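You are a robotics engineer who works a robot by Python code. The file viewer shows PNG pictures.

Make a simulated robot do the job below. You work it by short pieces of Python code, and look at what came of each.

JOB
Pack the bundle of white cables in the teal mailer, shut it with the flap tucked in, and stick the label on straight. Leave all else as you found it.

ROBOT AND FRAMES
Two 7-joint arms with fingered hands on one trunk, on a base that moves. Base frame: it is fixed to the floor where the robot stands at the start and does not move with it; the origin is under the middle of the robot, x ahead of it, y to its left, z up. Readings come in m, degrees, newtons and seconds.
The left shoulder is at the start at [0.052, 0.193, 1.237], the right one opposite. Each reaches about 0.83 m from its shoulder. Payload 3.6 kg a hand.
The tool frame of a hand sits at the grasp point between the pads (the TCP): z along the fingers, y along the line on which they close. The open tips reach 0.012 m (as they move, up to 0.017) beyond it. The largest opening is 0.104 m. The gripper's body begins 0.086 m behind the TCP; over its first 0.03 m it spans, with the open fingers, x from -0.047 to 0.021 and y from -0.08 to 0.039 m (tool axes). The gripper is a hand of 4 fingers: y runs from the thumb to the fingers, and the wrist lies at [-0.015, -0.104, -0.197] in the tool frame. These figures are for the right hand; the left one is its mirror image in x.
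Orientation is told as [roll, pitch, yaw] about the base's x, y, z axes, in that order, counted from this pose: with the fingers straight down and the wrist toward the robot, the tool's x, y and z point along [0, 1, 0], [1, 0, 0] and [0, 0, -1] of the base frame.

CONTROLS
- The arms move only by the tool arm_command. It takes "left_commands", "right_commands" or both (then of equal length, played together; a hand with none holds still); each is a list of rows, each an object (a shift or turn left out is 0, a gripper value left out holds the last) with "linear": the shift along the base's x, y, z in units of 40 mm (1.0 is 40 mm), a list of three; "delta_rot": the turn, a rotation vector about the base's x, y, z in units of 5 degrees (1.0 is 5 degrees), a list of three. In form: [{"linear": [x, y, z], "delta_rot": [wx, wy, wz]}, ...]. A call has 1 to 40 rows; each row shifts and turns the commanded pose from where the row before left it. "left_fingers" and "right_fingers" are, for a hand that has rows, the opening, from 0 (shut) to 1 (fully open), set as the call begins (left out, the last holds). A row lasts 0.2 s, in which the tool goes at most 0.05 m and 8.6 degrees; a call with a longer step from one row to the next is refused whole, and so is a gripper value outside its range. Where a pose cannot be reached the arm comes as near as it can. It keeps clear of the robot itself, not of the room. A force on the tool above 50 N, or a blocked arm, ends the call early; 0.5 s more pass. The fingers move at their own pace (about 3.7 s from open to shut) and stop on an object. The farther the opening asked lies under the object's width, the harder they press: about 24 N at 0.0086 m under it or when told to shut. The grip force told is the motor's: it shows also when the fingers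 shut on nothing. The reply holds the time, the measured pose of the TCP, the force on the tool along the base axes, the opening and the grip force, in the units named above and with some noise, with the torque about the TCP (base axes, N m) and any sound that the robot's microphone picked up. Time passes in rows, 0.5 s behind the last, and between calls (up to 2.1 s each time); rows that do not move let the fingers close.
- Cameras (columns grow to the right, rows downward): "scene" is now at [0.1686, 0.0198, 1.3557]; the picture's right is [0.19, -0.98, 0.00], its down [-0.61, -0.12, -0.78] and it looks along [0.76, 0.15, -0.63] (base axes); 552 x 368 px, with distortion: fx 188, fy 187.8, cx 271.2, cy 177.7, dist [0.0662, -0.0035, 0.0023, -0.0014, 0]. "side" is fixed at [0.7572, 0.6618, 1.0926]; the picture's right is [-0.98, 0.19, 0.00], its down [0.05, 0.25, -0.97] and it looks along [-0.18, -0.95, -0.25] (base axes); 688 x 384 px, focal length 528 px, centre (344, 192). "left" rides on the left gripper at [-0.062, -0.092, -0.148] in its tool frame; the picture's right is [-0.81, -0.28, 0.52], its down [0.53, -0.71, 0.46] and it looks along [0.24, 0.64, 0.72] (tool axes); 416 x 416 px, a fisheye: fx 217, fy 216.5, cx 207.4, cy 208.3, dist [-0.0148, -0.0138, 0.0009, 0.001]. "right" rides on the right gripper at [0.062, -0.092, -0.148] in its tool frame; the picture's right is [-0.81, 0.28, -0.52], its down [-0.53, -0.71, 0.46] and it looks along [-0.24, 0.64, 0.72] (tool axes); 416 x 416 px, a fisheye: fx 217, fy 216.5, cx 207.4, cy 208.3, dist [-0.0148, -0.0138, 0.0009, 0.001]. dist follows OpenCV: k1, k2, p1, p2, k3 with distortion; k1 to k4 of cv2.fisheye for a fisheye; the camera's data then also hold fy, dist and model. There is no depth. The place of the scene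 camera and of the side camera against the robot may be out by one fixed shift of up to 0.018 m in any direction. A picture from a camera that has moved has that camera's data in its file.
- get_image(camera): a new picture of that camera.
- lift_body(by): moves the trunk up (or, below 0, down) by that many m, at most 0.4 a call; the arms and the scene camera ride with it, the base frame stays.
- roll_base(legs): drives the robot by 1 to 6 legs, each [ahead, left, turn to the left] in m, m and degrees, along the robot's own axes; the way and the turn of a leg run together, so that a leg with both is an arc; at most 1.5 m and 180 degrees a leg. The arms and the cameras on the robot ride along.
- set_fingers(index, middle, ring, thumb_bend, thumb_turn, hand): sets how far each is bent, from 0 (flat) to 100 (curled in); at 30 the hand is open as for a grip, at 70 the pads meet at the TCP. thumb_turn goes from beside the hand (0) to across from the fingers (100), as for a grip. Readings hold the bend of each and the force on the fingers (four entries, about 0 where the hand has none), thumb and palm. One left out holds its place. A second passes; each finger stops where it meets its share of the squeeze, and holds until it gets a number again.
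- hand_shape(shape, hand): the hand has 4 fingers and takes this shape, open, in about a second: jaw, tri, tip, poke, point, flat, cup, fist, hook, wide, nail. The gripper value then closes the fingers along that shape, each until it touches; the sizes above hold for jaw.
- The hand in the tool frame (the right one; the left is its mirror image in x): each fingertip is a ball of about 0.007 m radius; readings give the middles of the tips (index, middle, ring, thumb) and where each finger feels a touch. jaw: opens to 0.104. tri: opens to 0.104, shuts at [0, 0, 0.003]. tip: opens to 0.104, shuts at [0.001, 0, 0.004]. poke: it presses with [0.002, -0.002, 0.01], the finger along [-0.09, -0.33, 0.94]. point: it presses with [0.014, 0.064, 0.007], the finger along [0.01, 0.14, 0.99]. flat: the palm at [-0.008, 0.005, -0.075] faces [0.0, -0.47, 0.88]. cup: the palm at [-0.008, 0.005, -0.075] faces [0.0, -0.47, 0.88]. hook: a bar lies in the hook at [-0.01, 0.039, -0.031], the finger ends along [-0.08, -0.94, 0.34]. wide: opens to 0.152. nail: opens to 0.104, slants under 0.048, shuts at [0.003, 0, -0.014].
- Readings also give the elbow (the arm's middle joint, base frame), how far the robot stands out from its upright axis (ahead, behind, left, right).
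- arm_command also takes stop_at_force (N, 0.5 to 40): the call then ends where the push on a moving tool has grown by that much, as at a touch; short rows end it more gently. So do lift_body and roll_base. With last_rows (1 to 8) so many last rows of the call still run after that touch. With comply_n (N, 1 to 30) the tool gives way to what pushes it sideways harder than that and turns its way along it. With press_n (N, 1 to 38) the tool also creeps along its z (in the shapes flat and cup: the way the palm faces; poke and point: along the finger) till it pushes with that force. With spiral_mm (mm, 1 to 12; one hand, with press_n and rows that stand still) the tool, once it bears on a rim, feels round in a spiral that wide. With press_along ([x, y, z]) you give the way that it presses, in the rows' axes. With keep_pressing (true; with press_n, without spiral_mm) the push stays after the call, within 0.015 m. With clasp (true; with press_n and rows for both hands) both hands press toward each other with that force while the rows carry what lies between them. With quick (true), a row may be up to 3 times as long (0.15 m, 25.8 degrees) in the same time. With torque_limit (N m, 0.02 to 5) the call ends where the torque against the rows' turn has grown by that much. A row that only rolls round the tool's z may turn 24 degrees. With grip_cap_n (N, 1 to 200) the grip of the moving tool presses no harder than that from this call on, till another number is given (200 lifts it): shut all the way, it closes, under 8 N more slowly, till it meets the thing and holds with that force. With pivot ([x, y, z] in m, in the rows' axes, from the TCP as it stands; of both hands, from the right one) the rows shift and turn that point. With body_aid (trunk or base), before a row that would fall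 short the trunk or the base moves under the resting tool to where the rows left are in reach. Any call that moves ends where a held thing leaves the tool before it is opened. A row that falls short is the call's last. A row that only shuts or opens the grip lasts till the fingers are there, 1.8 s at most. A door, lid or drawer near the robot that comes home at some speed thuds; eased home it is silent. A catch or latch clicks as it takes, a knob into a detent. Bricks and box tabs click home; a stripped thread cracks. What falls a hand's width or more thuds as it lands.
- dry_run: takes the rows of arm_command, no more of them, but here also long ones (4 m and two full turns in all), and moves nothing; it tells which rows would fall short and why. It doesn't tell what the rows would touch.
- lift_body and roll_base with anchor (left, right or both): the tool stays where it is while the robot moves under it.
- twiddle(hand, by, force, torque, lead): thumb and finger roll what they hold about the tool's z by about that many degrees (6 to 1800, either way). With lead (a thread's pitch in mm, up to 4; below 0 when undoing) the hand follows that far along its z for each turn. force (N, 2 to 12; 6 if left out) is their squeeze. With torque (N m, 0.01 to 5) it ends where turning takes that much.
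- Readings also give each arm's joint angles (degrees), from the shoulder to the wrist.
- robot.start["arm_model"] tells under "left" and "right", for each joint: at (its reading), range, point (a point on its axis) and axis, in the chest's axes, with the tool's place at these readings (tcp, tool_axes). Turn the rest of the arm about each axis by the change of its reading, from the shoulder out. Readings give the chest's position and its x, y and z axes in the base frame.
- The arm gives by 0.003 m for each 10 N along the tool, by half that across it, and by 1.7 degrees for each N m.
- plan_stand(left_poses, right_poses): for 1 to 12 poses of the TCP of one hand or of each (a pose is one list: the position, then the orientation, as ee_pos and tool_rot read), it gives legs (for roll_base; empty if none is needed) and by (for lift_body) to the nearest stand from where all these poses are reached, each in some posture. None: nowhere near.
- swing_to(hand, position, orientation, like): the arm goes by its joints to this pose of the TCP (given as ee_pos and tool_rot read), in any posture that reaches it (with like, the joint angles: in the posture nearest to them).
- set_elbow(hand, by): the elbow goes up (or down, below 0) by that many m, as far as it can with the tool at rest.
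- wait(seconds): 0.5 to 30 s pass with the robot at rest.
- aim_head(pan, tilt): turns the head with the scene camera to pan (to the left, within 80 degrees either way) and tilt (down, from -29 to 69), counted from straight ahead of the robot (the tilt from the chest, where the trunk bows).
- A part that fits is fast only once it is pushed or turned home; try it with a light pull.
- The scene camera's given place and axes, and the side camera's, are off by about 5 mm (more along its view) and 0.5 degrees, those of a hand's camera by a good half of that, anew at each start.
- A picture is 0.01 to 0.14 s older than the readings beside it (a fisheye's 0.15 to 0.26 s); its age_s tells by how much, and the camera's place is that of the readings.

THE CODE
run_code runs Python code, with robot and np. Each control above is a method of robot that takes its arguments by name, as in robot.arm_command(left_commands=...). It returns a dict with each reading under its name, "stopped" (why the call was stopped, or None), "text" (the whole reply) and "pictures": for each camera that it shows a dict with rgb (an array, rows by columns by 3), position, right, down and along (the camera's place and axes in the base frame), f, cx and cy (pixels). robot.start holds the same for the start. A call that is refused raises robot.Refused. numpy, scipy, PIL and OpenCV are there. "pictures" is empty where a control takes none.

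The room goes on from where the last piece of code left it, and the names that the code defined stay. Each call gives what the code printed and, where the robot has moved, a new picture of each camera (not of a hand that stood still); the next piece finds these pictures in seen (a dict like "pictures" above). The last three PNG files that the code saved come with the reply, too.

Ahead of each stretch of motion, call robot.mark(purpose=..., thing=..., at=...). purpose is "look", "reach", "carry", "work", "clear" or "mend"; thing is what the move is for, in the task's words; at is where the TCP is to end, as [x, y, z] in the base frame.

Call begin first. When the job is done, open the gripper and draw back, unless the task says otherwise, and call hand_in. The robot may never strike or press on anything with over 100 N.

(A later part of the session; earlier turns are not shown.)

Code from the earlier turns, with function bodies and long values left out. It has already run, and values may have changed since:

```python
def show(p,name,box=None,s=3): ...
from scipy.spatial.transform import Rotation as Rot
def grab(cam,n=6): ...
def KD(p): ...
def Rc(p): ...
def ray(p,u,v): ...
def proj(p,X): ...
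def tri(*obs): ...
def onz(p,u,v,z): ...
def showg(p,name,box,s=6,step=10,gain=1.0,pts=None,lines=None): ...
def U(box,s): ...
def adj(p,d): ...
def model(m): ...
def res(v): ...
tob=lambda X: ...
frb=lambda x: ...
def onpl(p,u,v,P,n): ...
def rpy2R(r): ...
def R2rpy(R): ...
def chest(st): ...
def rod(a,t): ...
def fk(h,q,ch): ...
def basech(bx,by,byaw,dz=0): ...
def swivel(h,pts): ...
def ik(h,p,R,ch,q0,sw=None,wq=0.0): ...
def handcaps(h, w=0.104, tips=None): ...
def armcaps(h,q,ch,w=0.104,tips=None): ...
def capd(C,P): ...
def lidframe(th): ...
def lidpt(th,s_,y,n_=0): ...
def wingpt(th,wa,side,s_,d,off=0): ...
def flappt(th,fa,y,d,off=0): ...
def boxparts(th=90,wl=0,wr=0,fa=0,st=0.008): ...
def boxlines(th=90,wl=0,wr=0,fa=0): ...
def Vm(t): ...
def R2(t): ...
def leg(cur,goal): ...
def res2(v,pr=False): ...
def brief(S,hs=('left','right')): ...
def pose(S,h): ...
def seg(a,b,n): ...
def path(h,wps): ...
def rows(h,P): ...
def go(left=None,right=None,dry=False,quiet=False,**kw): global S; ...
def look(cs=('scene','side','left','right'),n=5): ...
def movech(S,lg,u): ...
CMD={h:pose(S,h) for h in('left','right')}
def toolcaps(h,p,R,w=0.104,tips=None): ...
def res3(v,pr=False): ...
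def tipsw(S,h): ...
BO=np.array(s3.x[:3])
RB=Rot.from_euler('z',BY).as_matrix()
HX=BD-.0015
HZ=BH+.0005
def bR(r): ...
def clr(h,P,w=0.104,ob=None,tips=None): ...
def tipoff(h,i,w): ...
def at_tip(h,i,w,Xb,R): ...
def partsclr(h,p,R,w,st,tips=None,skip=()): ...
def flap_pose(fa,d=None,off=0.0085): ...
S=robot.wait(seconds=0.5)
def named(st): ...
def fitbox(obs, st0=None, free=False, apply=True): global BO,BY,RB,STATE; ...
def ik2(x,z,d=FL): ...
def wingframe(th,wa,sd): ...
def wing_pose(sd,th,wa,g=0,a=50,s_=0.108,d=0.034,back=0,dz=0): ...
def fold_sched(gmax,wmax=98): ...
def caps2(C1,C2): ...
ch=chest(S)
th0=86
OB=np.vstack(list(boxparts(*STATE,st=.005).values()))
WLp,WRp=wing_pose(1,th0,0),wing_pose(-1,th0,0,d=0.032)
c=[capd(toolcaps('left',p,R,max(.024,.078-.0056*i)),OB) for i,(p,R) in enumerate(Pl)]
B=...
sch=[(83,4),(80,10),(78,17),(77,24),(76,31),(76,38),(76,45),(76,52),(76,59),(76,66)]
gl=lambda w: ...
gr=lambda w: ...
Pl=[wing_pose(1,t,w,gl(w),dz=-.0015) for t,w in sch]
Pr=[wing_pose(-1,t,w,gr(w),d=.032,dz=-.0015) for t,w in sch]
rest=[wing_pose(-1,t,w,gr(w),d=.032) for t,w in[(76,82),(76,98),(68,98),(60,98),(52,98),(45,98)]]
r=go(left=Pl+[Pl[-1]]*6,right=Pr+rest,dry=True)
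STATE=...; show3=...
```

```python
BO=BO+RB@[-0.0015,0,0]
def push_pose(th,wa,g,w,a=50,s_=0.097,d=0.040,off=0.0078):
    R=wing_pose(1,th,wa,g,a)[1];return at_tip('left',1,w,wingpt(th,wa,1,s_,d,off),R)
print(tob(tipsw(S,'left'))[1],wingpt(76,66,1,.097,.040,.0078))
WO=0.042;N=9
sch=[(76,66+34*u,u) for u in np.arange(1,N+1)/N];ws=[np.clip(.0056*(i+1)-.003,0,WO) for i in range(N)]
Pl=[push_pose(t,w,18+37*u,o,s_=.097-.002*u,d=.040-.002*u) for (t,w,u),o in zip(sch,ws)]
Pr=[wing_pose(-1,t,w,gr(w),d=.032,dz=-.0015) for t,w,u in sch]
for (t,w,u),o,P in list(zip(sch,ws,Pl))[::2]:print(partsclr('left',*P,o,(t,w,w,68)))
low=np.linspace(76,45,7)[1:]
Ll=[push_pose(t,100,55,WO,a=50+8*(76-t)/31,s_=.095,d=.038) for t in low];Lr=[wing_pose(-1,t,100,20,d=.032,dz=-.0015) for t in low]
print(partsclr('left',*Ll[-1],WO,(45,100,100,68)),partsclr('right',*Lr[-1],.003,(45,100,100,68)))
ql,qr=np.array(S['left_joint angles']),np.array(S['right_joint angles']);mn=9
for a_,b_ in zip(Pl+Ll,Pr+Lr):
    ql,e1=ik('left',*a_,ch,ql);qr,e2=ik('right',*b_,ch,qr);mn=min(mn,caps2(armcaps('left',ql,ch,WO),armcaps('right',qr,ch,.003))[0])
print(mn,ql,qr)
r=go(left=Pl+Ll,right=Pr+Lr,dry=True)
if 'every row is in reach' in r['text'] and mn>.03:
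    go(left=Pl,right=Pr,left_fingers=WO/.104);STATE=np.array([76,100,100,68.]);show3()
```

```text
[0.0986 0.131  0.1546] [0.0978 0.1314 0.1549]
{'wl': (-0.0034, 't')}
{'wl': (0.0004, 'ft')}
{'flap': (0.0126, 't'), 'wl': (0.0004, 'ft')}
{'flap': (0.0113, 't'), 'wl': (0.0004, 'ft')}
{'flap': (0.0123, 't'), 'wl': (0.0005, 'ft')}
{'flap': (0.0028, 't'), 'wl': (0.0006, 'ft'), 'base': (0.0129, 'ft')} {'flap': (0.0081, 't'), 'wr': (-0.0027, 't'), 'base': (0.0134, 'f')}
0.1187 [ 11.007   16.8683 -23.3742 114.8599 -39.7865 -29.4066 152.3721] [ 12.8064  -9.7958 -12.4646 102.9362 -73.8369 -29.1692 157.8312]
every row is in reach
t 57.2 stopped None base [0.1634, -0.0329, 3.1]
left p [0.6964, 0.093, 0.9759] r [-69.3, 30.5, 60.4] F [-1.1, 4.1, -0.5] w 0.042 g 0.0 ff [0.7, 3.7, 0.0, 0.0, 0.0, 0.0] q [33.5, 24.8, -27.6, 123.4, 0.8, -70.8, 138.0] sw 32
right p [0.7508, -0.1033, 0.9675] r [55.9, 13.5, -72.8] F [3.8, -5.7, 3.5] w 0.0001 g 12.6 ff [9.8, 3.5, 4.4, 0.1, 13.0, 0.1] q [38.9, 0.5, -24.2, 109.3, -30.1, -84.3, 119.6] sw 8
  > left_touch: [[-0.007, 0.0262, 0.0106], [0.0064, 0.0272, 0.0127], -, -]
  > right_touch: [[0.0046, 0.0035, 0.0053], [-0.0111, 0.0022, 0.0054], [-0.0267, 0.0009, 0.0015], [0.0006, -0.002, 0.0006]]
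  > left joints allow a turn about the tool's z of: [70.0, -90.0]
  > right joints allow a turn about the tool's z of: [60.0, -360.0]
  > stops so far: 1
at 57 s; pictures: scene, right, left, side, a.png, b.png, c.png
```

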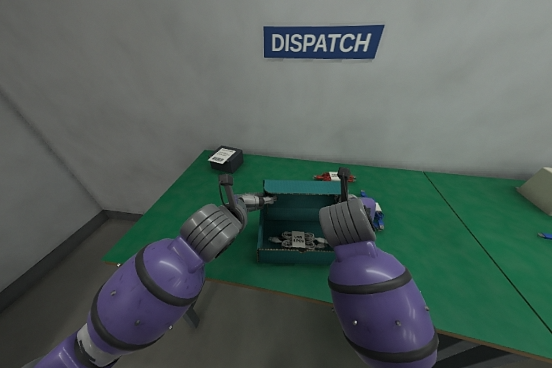

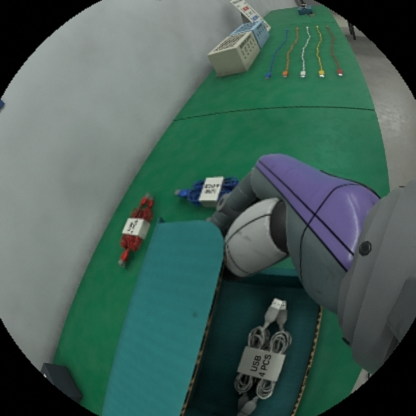

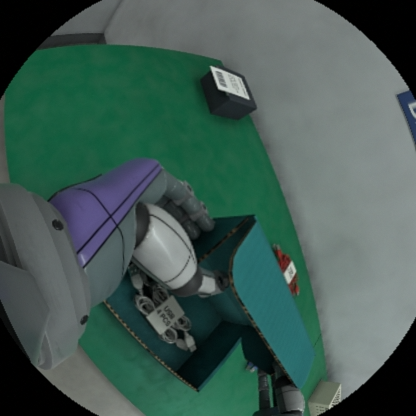

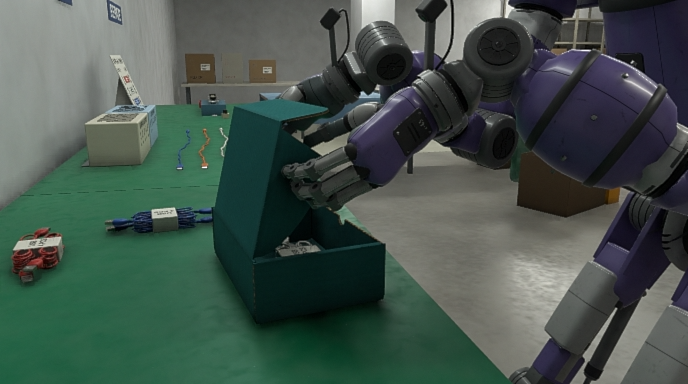

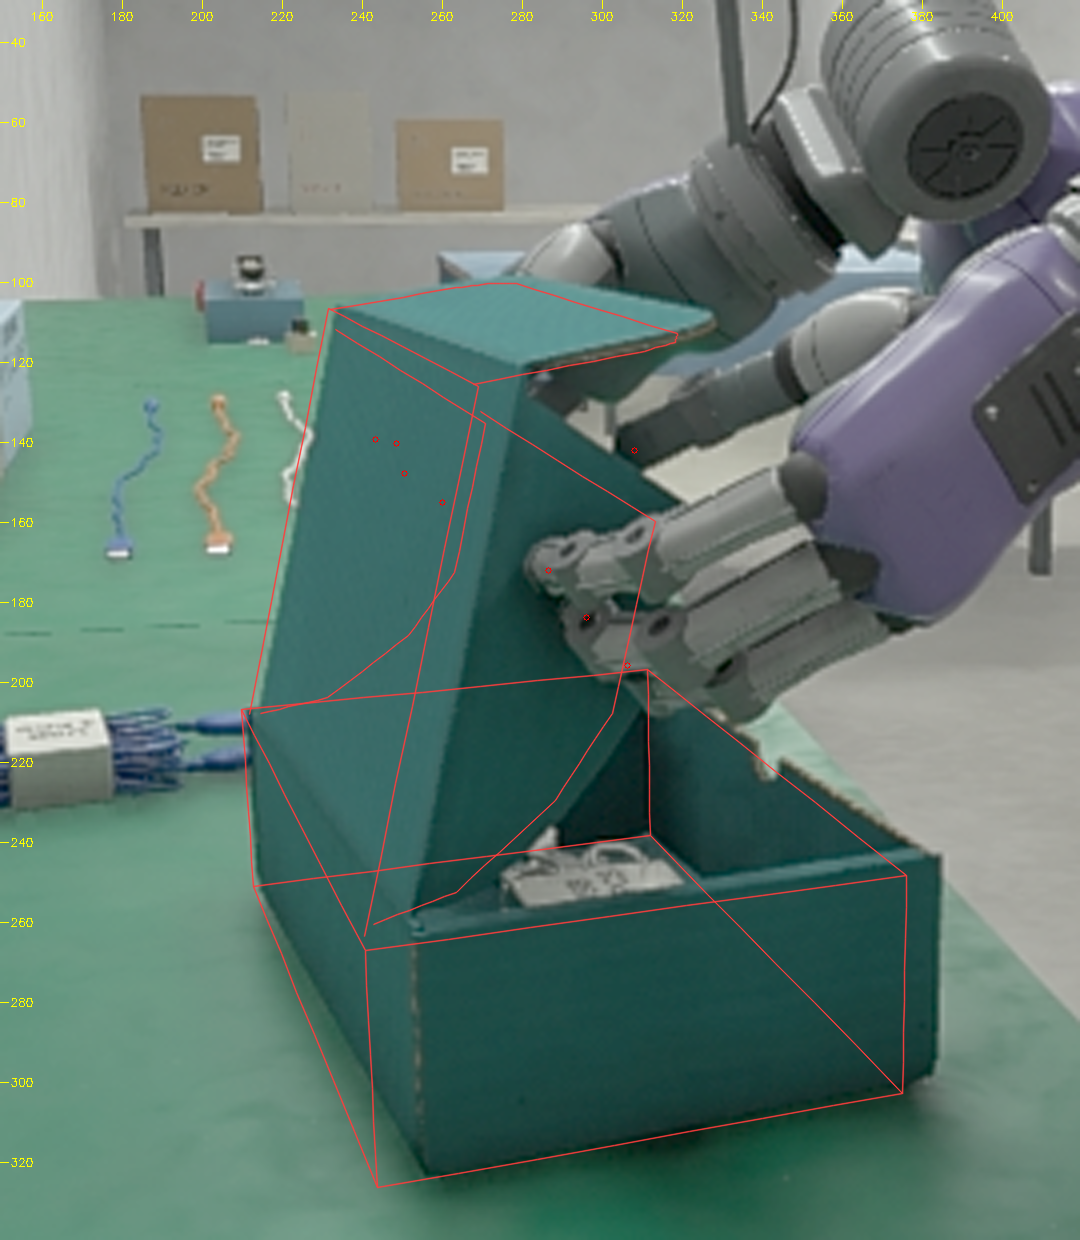

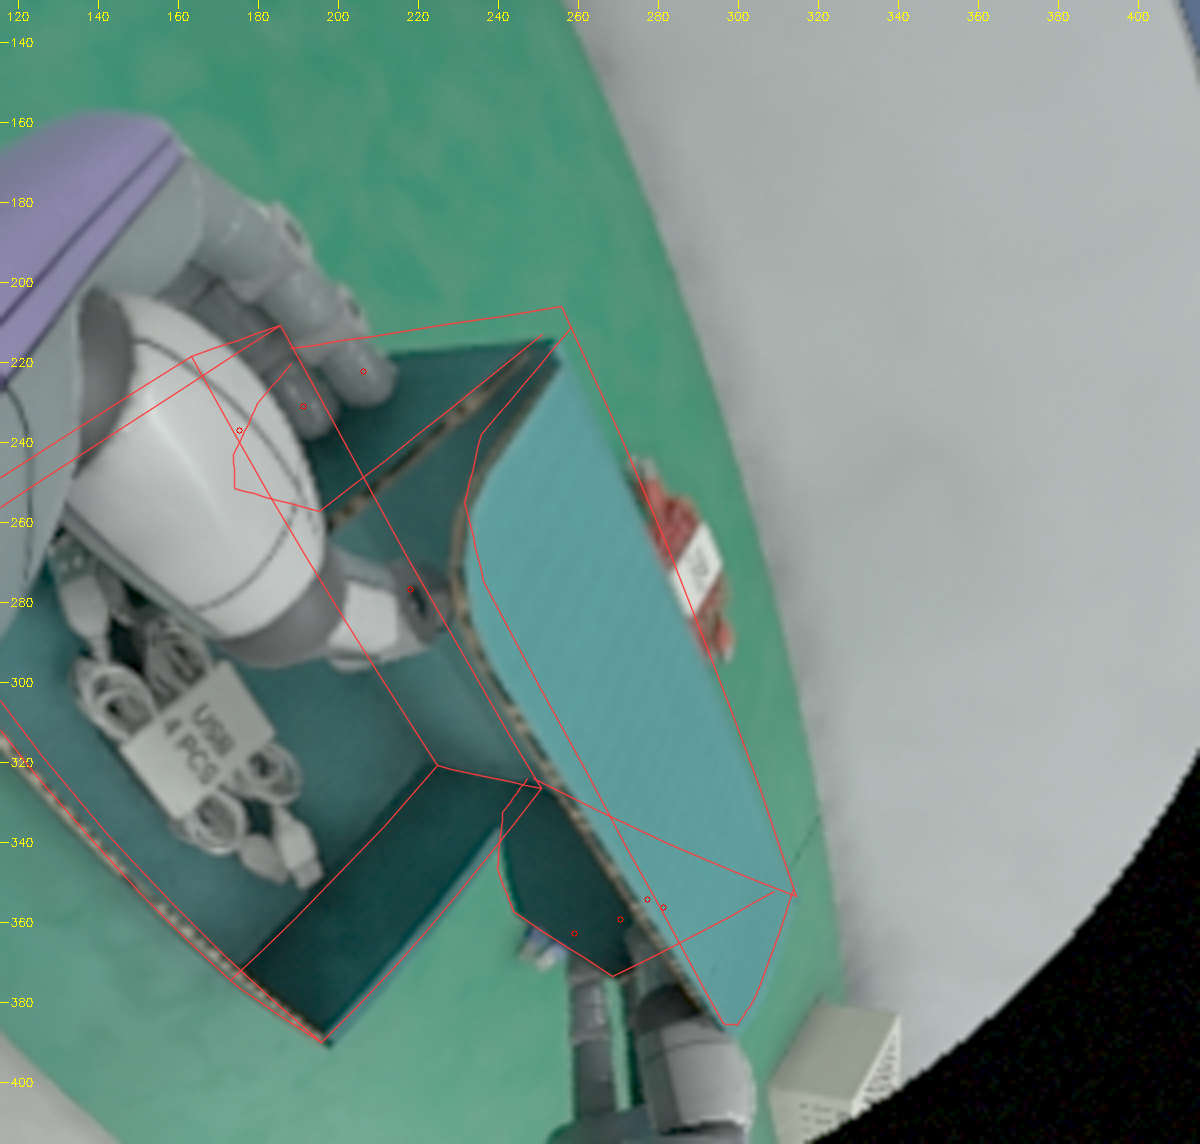

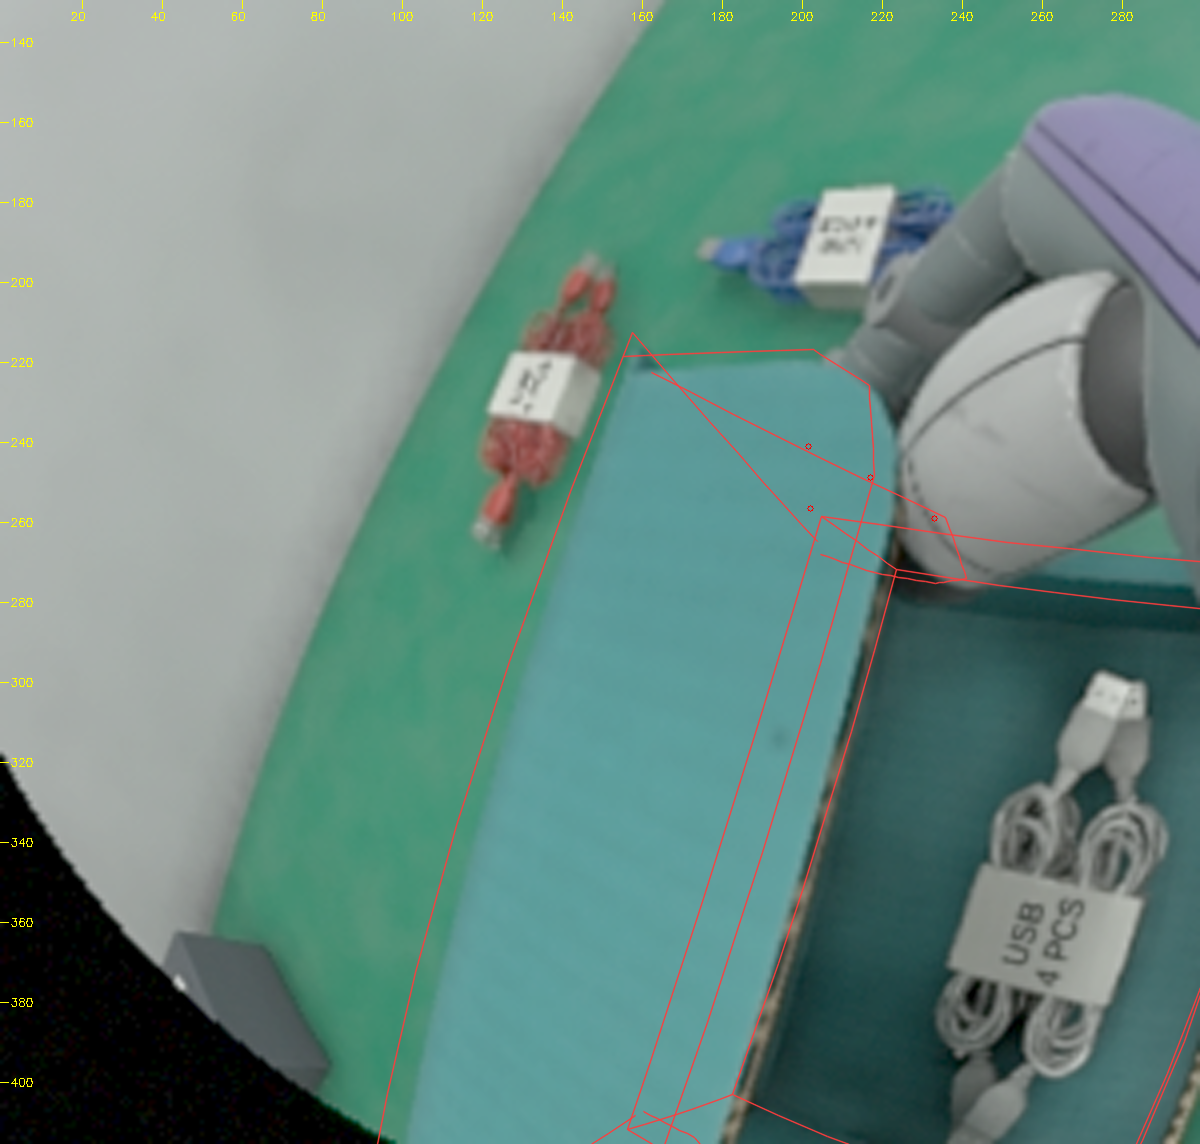

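```python
a,b,c=U((150,30),4),U((116,130),4),U((0,130),4)
BOo,RBo=BO.copy(),RB.copy()
v=fitbox([(B['side'],dict(FLT=a(943,855),FLB=a(935,1074),BLB=a(428,1175),BLT=a(410,935),CL=a(523,370),BRT=a(247,710))),
 (B['left'],dict(FRT=b(330,1050),CL=b(553,338),WR2=b(514,914)))],[76,95,95,70],free=True,apply=False)
showg(B['scene'],'a.png',(235,165,365,280),9,10,2.0)
showg(B['left'],'b.png',(90,190,330,416),5,20,2.2)
showg(B['right'],'c.png',(90,190,340,416),5,20,2.2)
```

```text
FLT [-0.8  0.2] FLB [ 0.  -1.1] BLB [-0.4 -1.1] BLT [1.7 0.3] CL [-0.5  0.1] BRT [-0.4 -0.3] 
FRT [-1.1 -0.4] CL [-0.5 -0.1] WR2 [-0.3  0.1] 
box [ 0.6304 -0.0237] yaw 13.4 lid,wl,wr,flap [ 76.6  95.  101.9  70. ] dz 0.0011 tilt [ 0.5 -0.3]
at 57 s; pictures: a.png, b.png, c.png
```

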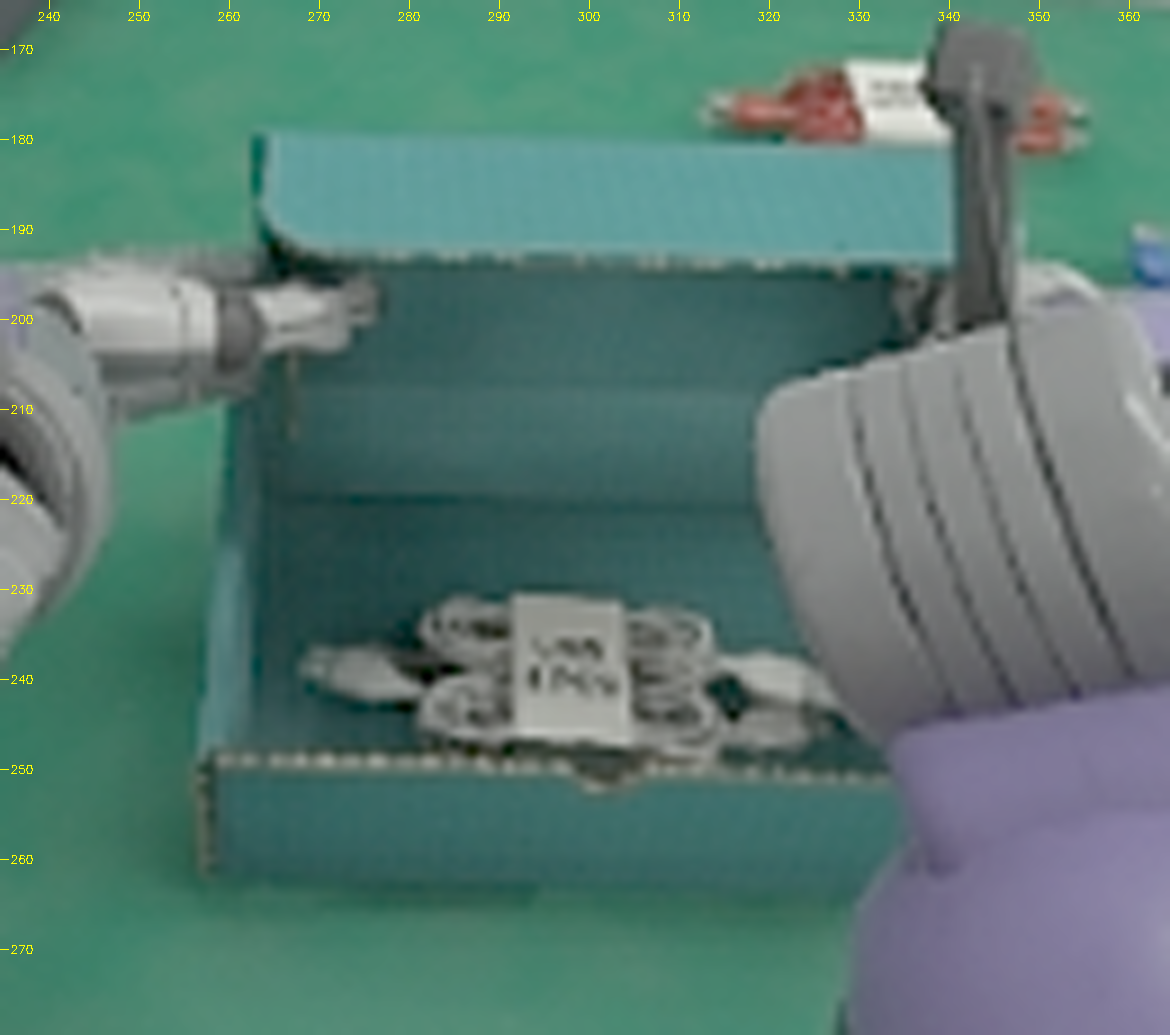

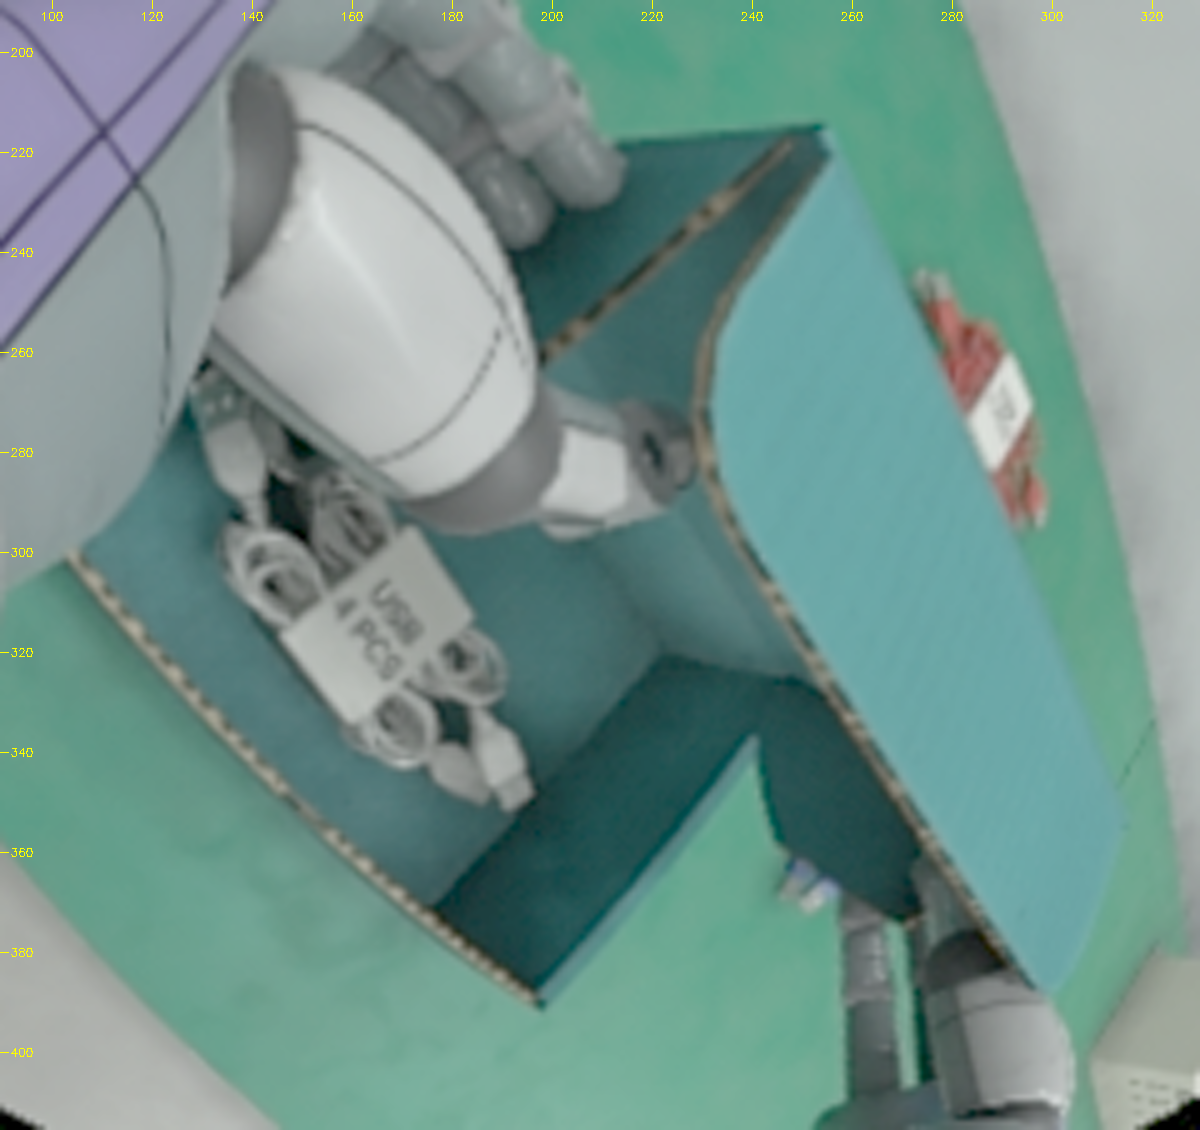

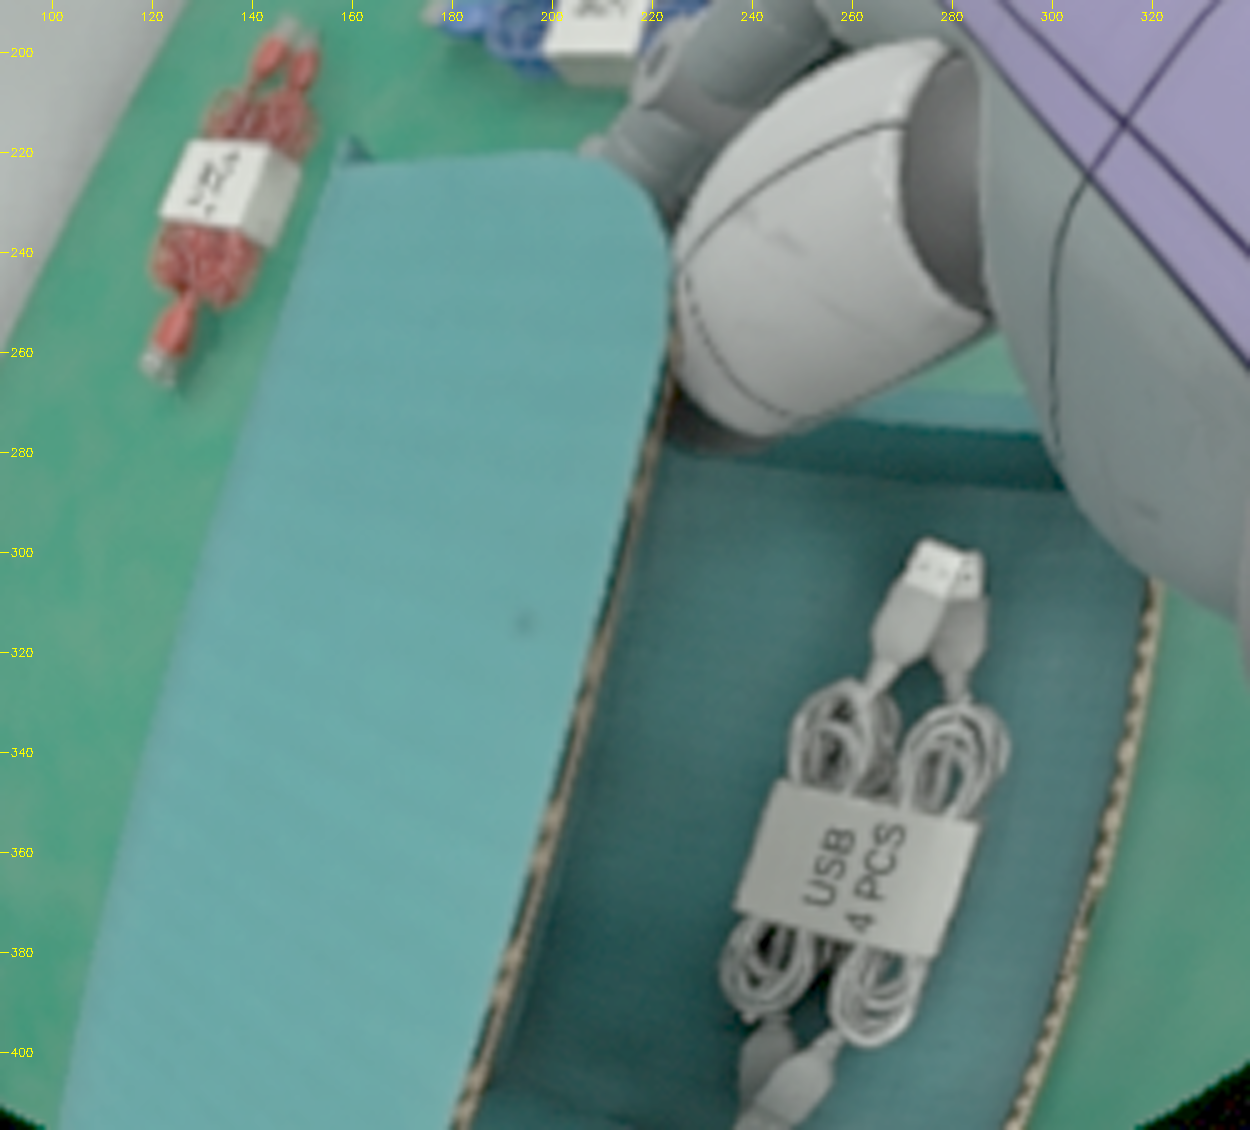

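```python
sc=U((235,165),9);b2=U((90,190),5)
v=fitbox([(B['side'],dict(FLT=a(943,855),FLB=a(935,1074),BLB=a(428,1175),BLT=a(410,935),CL=a(523,370),BRT=a(247,710))),
 (B['left'],dict(FRT=b(330,1050),CL=b(553,338),WR2=b(514,914),WR=b2(908,928),E=b2(830,680))),(B['scene'],dict(FLT=sc(195,760),WL2=sc(293,428),CL=sc(252,132),E=sc(600,262))),(B['right'],dict(CR=b2(350,138),E=b2(580,720)))],[76,95,95,70],free=True)
def about_hinge(P,dth,dz=0):
    Rr=Rot.from_rotvec(RB[:,1]*np.radians(dth)).as_matrix();h=frb([HX,0,HZ]);return h+Rr@(P[0]-h)+[0,0,dz],Rr@P[1]
dd=np.linspace(0,44-STATE[0],9)[1:]
Pl=[about_hinge(CMD['left'],d,-0.003*min(1,(i+1)/2)) for i,d in enumerate(dd)];Pr=[about_hinge(CMD['right'],d) for d in dd]
cl=partsclr('left',*Pl[-1],WO,(44,*STATE[1:]));cr=partsclr('right',*Pr[-1],.003,(44,*STATE[1:]));print(cl,cr,tob(Pl[-1][0]),tob(Pr[-1][0]))
r=go(left=Pl,right=Pr,dry=True)
if 'every row is in reach' in r['text'] and min(STATE[1:3])>93 and min(cl.get('base',(1,))[0],cr.get('base',(1,))[0])>.003:
    robot.mark(purpose='work',thing='lid of the teal mailer',at=Pr[-1][0].tolist())
    go(left=Pl,right=Pr,stop_at_force=14);STATE[0]=44;show3(sb=(190,80,460,340),lb=(90,130,390,416),rb=(60,130,360,416))
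```

```text
FLT [-0.8  0. ] FLB [ 0.3 -0.9] BLB [-1.2 -0.8] BLT [0.5 0.1] CL [-0.1 -0.2] BRT [0.1 0.3] 
FRT [-2.2 -0.8] CL [-0.7 -1. ] WR2 [-1.4  0.5] WR [-3.5  0.3] E [1.5] 
FLT [ 0.6 -0. ] WL2 [0.1 1.3] CL [0.  0.4] E [0.6] 
CR [-0.5 -1.8] E [-1.3] 
box [ 0.63   -0.0207] yaw 13.0 lid,wl,wr,flap [ 75.8 101.3 100.3  68.6] dz 0.0018 tilt [ 0.9 -0.2]
{'lid': (0.0096, 'ft'), 'flap': (0.007, 't'), 'wl': (-0.0037, 'ft'), 'base': (0.0138, 'f')} {'flap': (0.0053, 't'), 'wr': (-0.005, 't'), 'base': (0.0136, 'f')} [0.0446 0.0925 0.1243] [ 0.0569 -0.1066  0.1212]
every row is in reach
t 60.6 stopped None base [0.1634, -0.0329, 3.1]
left p [0.6499, 0.0815, 0.9259] r [-92.6, 7.4, 52.4] F [-0.9, 3.5, -0.3] w 0.042 g 0.1 ff [2.2, 1.5, 0.0, 0.0, 0.1, 0.0] q [5.1, 2.9, -12.9, 109.6, -60.4, -10.9, 156.9] sw -1
right p [0.7093, -0.1124, 0.9244] r [88.2, 9.0, -66.5] F [-1.4, -3.8, 3.8] w 0.0001 g 13.2 ff [8.5, 2.9, 4.9, 0.1, 13.7, 0.0] q [21.7, 12.0, -33.3, 103.0, -65.8, -52.8, 172.4] sw 15
  > left_touch: [[-0.0088, 0.0299, 0.0118], [0.0069, 0.0267, 0.0116], -, -]
  > right_touch: [[0.0058, 0.0022, 0.005], [-0.0104, 0.0012, 0.0048], [-0.0268, 0.0006, 0.0011], [-0.0004, -0.0027, 0.0008]]
  > left joints allow a turn about the tool's z of: [0.0, -200.0]
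  > right joints allow a turn about the tool's z of: [140.0, -10.0]
  > stops so far: 1
at 61 s; pictures: scene, right, left, side, a.png, b.png, c.png
```

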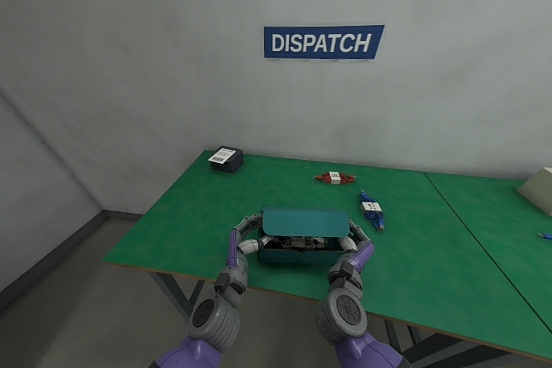

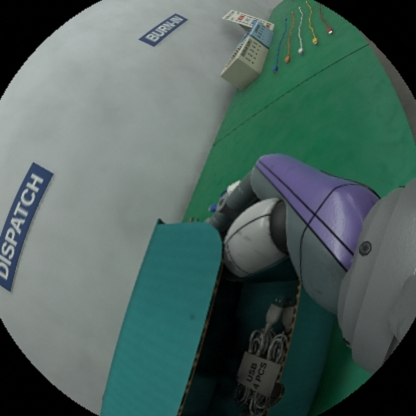

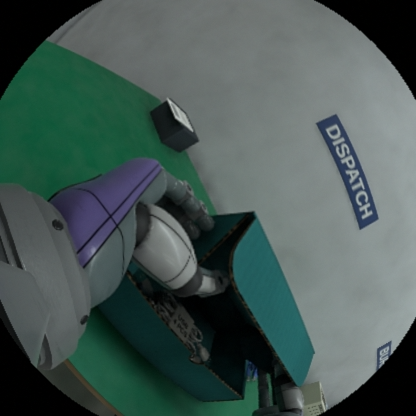

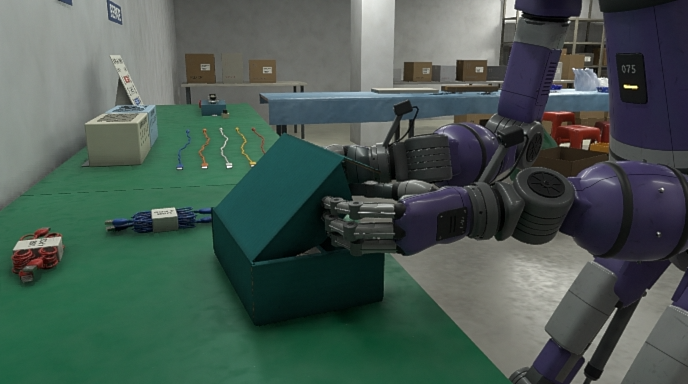

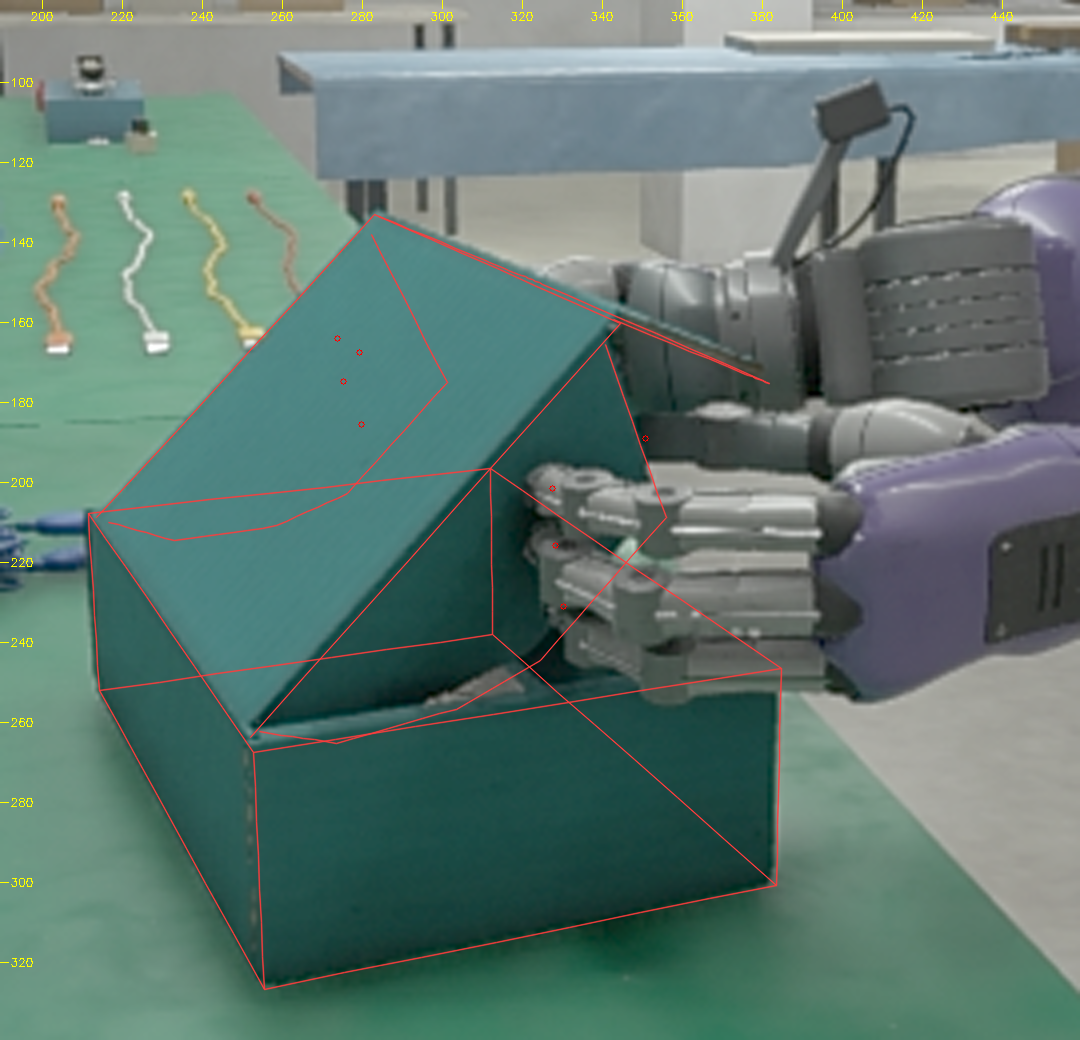

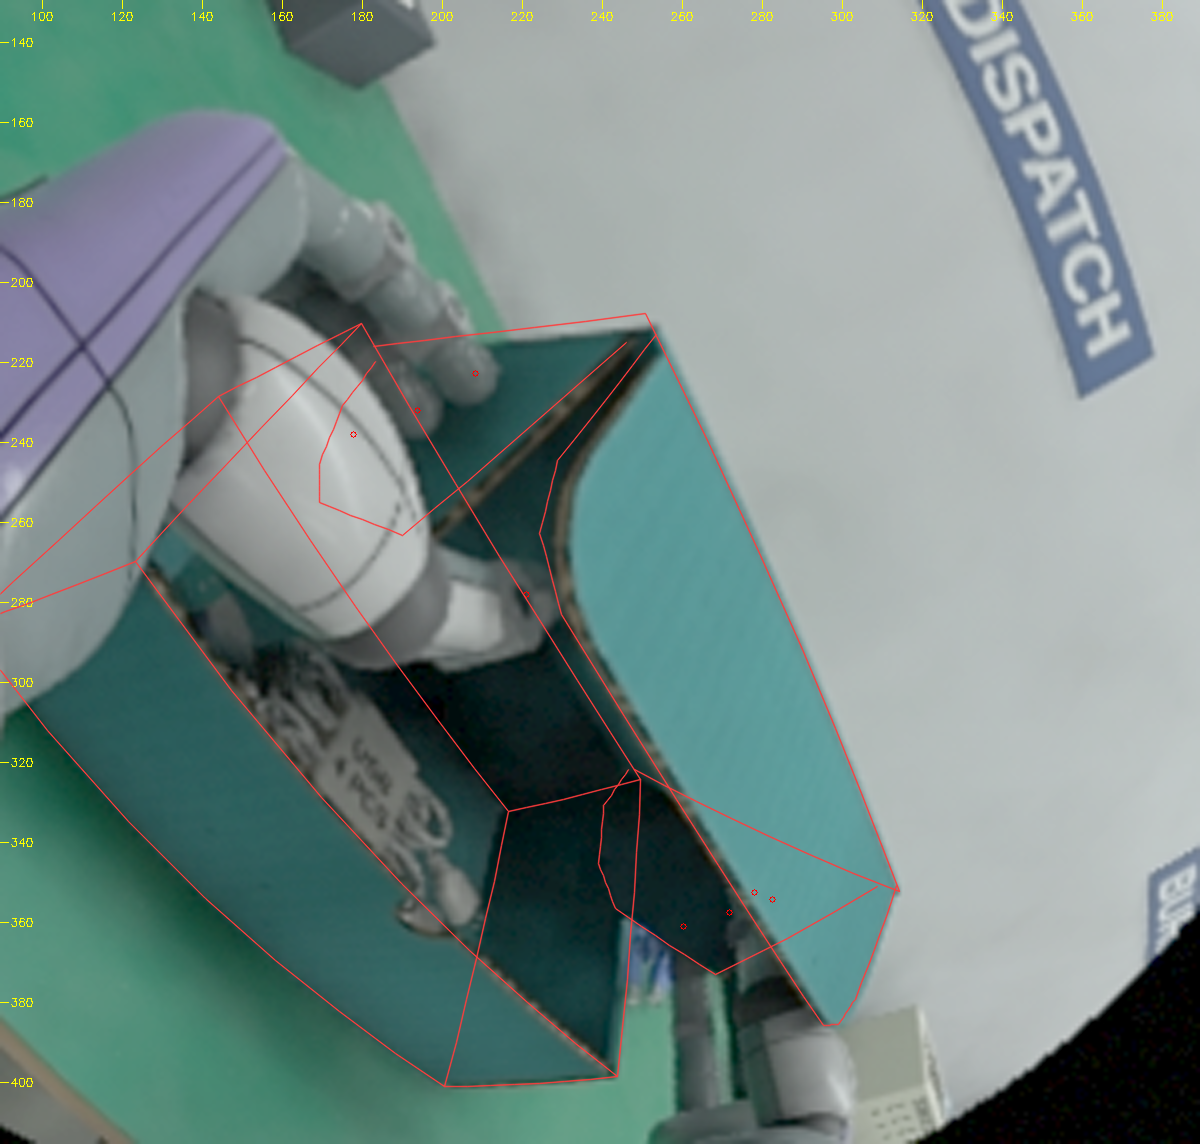

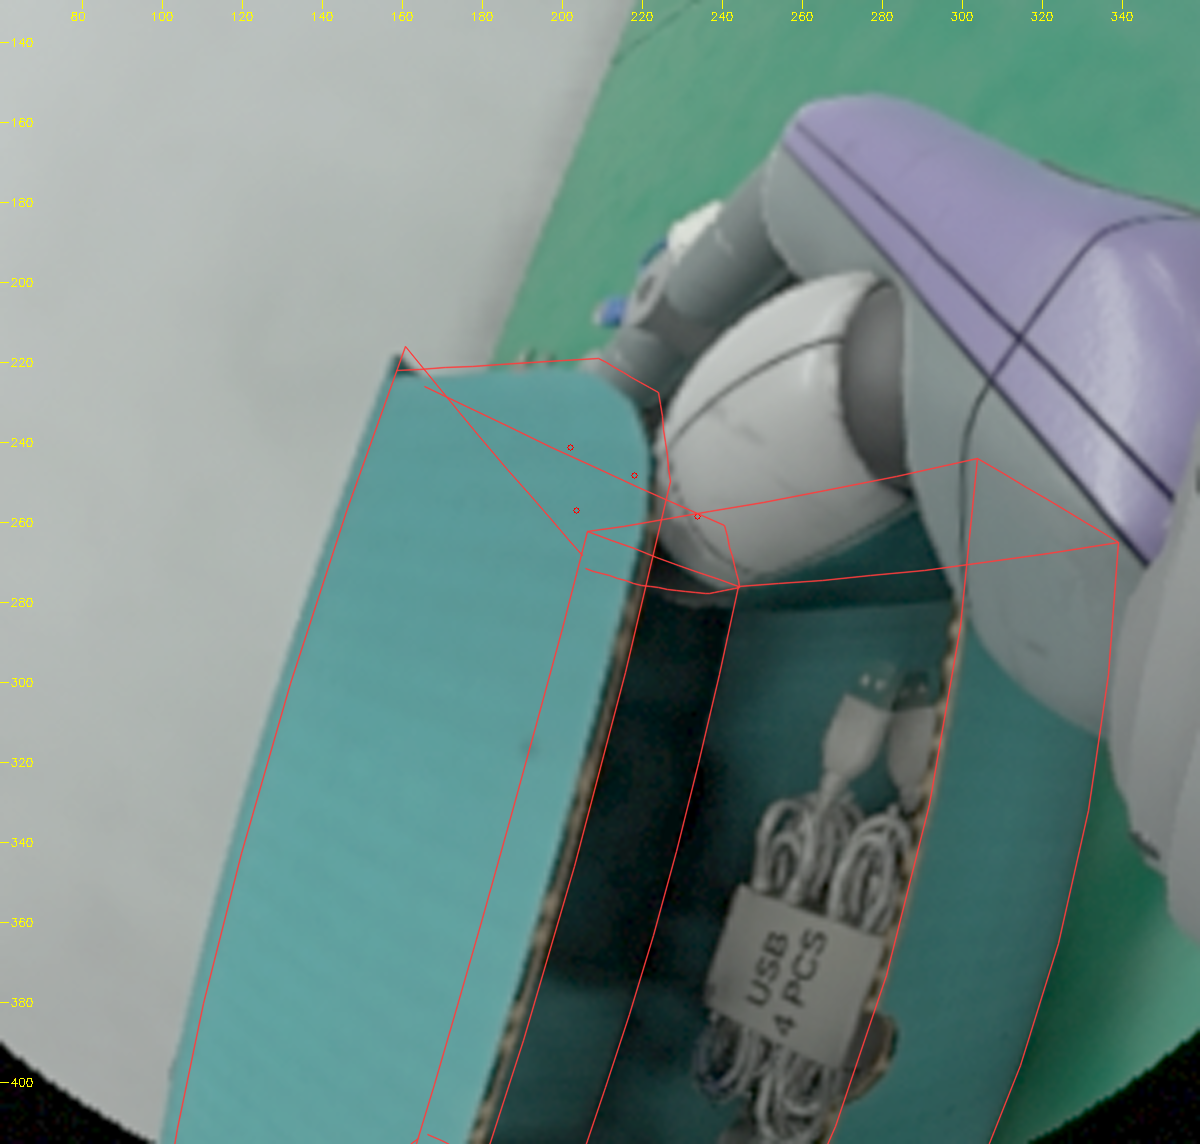

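```python
def roof_pose(th,fa,s_=0.112,d=0.040,off=0.009,w=None,roll=-4,y=0.0):
    F=lidpt(th,s_,y,-off);T=flappt(th,fa,y,d,off);c=F-T;L=np.linalg.norm(c);R=bR((roll,-np.degrees(np.arctan2(c[2],c[0])),0));wn=L-0.0145
    return at_tip('left',1,wn if w is None else w,F+[0,0.011,0],R),wn
(pT,RT),wn=roof_pose(44,69,w=0.066,off=0.0095);print(wn,tob(pT),R2rpy(RT))
p0,R0l=CMD['left'];OB=np.vstack(list(boxparts(44,91,91,69,st=.005).values()))
Pl=path('left',[(p0+RB@[-.002,.011,0],None,3),(p0+RB@[-.03,.065,-.002],None,3),(frb([0.015,0.17,0.19]),bR((-62,6,27)),5),(frb([0.03,0.08,0.22]),bR((-30,6,12)),5),(pT+[0,0,.045],RT,4),(pT+[0,0,.012],RT,2)])
Pr=path('right',[(CMD['right'][0]+RB@[0,-.004,0],None,3),(None,None,len(Pl)-3)])
c=[capd(toolcaps('left',p,R,min(.066,.042+.0056*i)),OB) for i,(p,R) in enumerate(Pl)];print(c)
print(clr('left',Pl[:7],.042))
r=go(left=Pl,right=Pr,dry=True);print(max(np.linalg.norm(x['delta_rot']) for x in rows('left',Pl))*5)
```

```text
0.059333990463018 [0.0408 0.0003 0.1638] [-4.      7.9614 12.9691]
[(-0.0047, 'ft'), (0.0003, 'ft'), (0.0056, 'ft'), (0.0085, 't'), (0.011, 'tt'), (0.0214, 'tt'), (0.0194, 'tt'), (0.0237, 'tt'), (0.0324, 'tt'), (0.0433, 'tt'), (0.0553, 'tt'), (0.0487, 'ft'), (0.036, 'ft'), (0.0255, 'ft'), (0.0231, 'ft'), (0.0265, 'ft'), (0.0289, 'ft'), (0.0316, 'ft'), (0.0339, 'ft'), (0.0344, 'ft'), (0.0225, 'ft'), (0.0108, 'ft')]
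[(-0.0047, 'ft'), (-0.0015, 'ft'), (0.0021, 'ft'), (0.0118, 't'), (0.0179, 'tt'), (0.0281, 'tt'), (0.0261, 'tt')]
every row is in reach
7.488166322512072
at 61 s; pictures: scene, side
```

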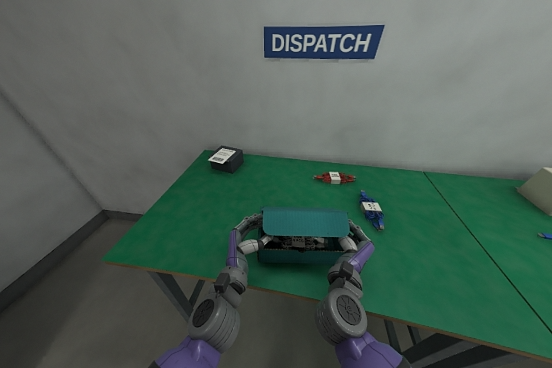

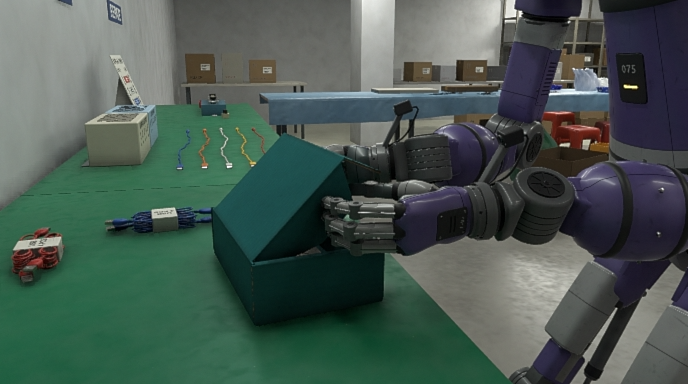

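```python
robot.mark(purpose='reach',thing='tuck flap of the teal mailer',at=pT.tolist())
go(left=Pl[:3],right=Pr[:3],left_fingers=0.066/.104);STATE=np.array([44,91,91,68.]);show3(sb=(190,80,460,340),lb=(90,130,390,416),rb=(60,130,360,416))
```

```text
t 61.7 stopped None base [0.1634, -0.0329, 3.1]
left p [0.6465, 0.0906, 0.9269] r [-92.6, 6.8, 52.3] F [1.0, -0.2, 0.0] w 0.0652 g 0.0 ff [0.0, 0.0, 0.0, 0.0, 0.0, 0.1] q [4.3, 3.5, -11.8, 110.2, -60.1, -9.8, 156.8] sw 0
right p [0.7089, -0.1145, 0.9241] r [88.2, 9.4, -66.3] F [-2.3, -1.4, 3.2] w 0.0001 g 12.9 ff [5.5, 2.8, 5.0, 0.0, 13.6, 0.0] q [21.6, 12.3, -33.0, 103.1, -65.4, -52.3, 172.5] sw 15
  > right_touch: [[0.005, -0.0001, 0.0047], [-0.0113, 0.0017, 0.0061], [-0.0282, 0.002, 0.0002], [-0.0005, -0.0029, 0.0019]]
  > left joints allow a turn about the tool's z of: [0.0, -200.0]
  > right joints allow a turn about the tool's z of: [150.0, -10.0]
  > stops so far: 1
at 62 s; pictures: scene, left, side, a.png, b.png, c.png
```

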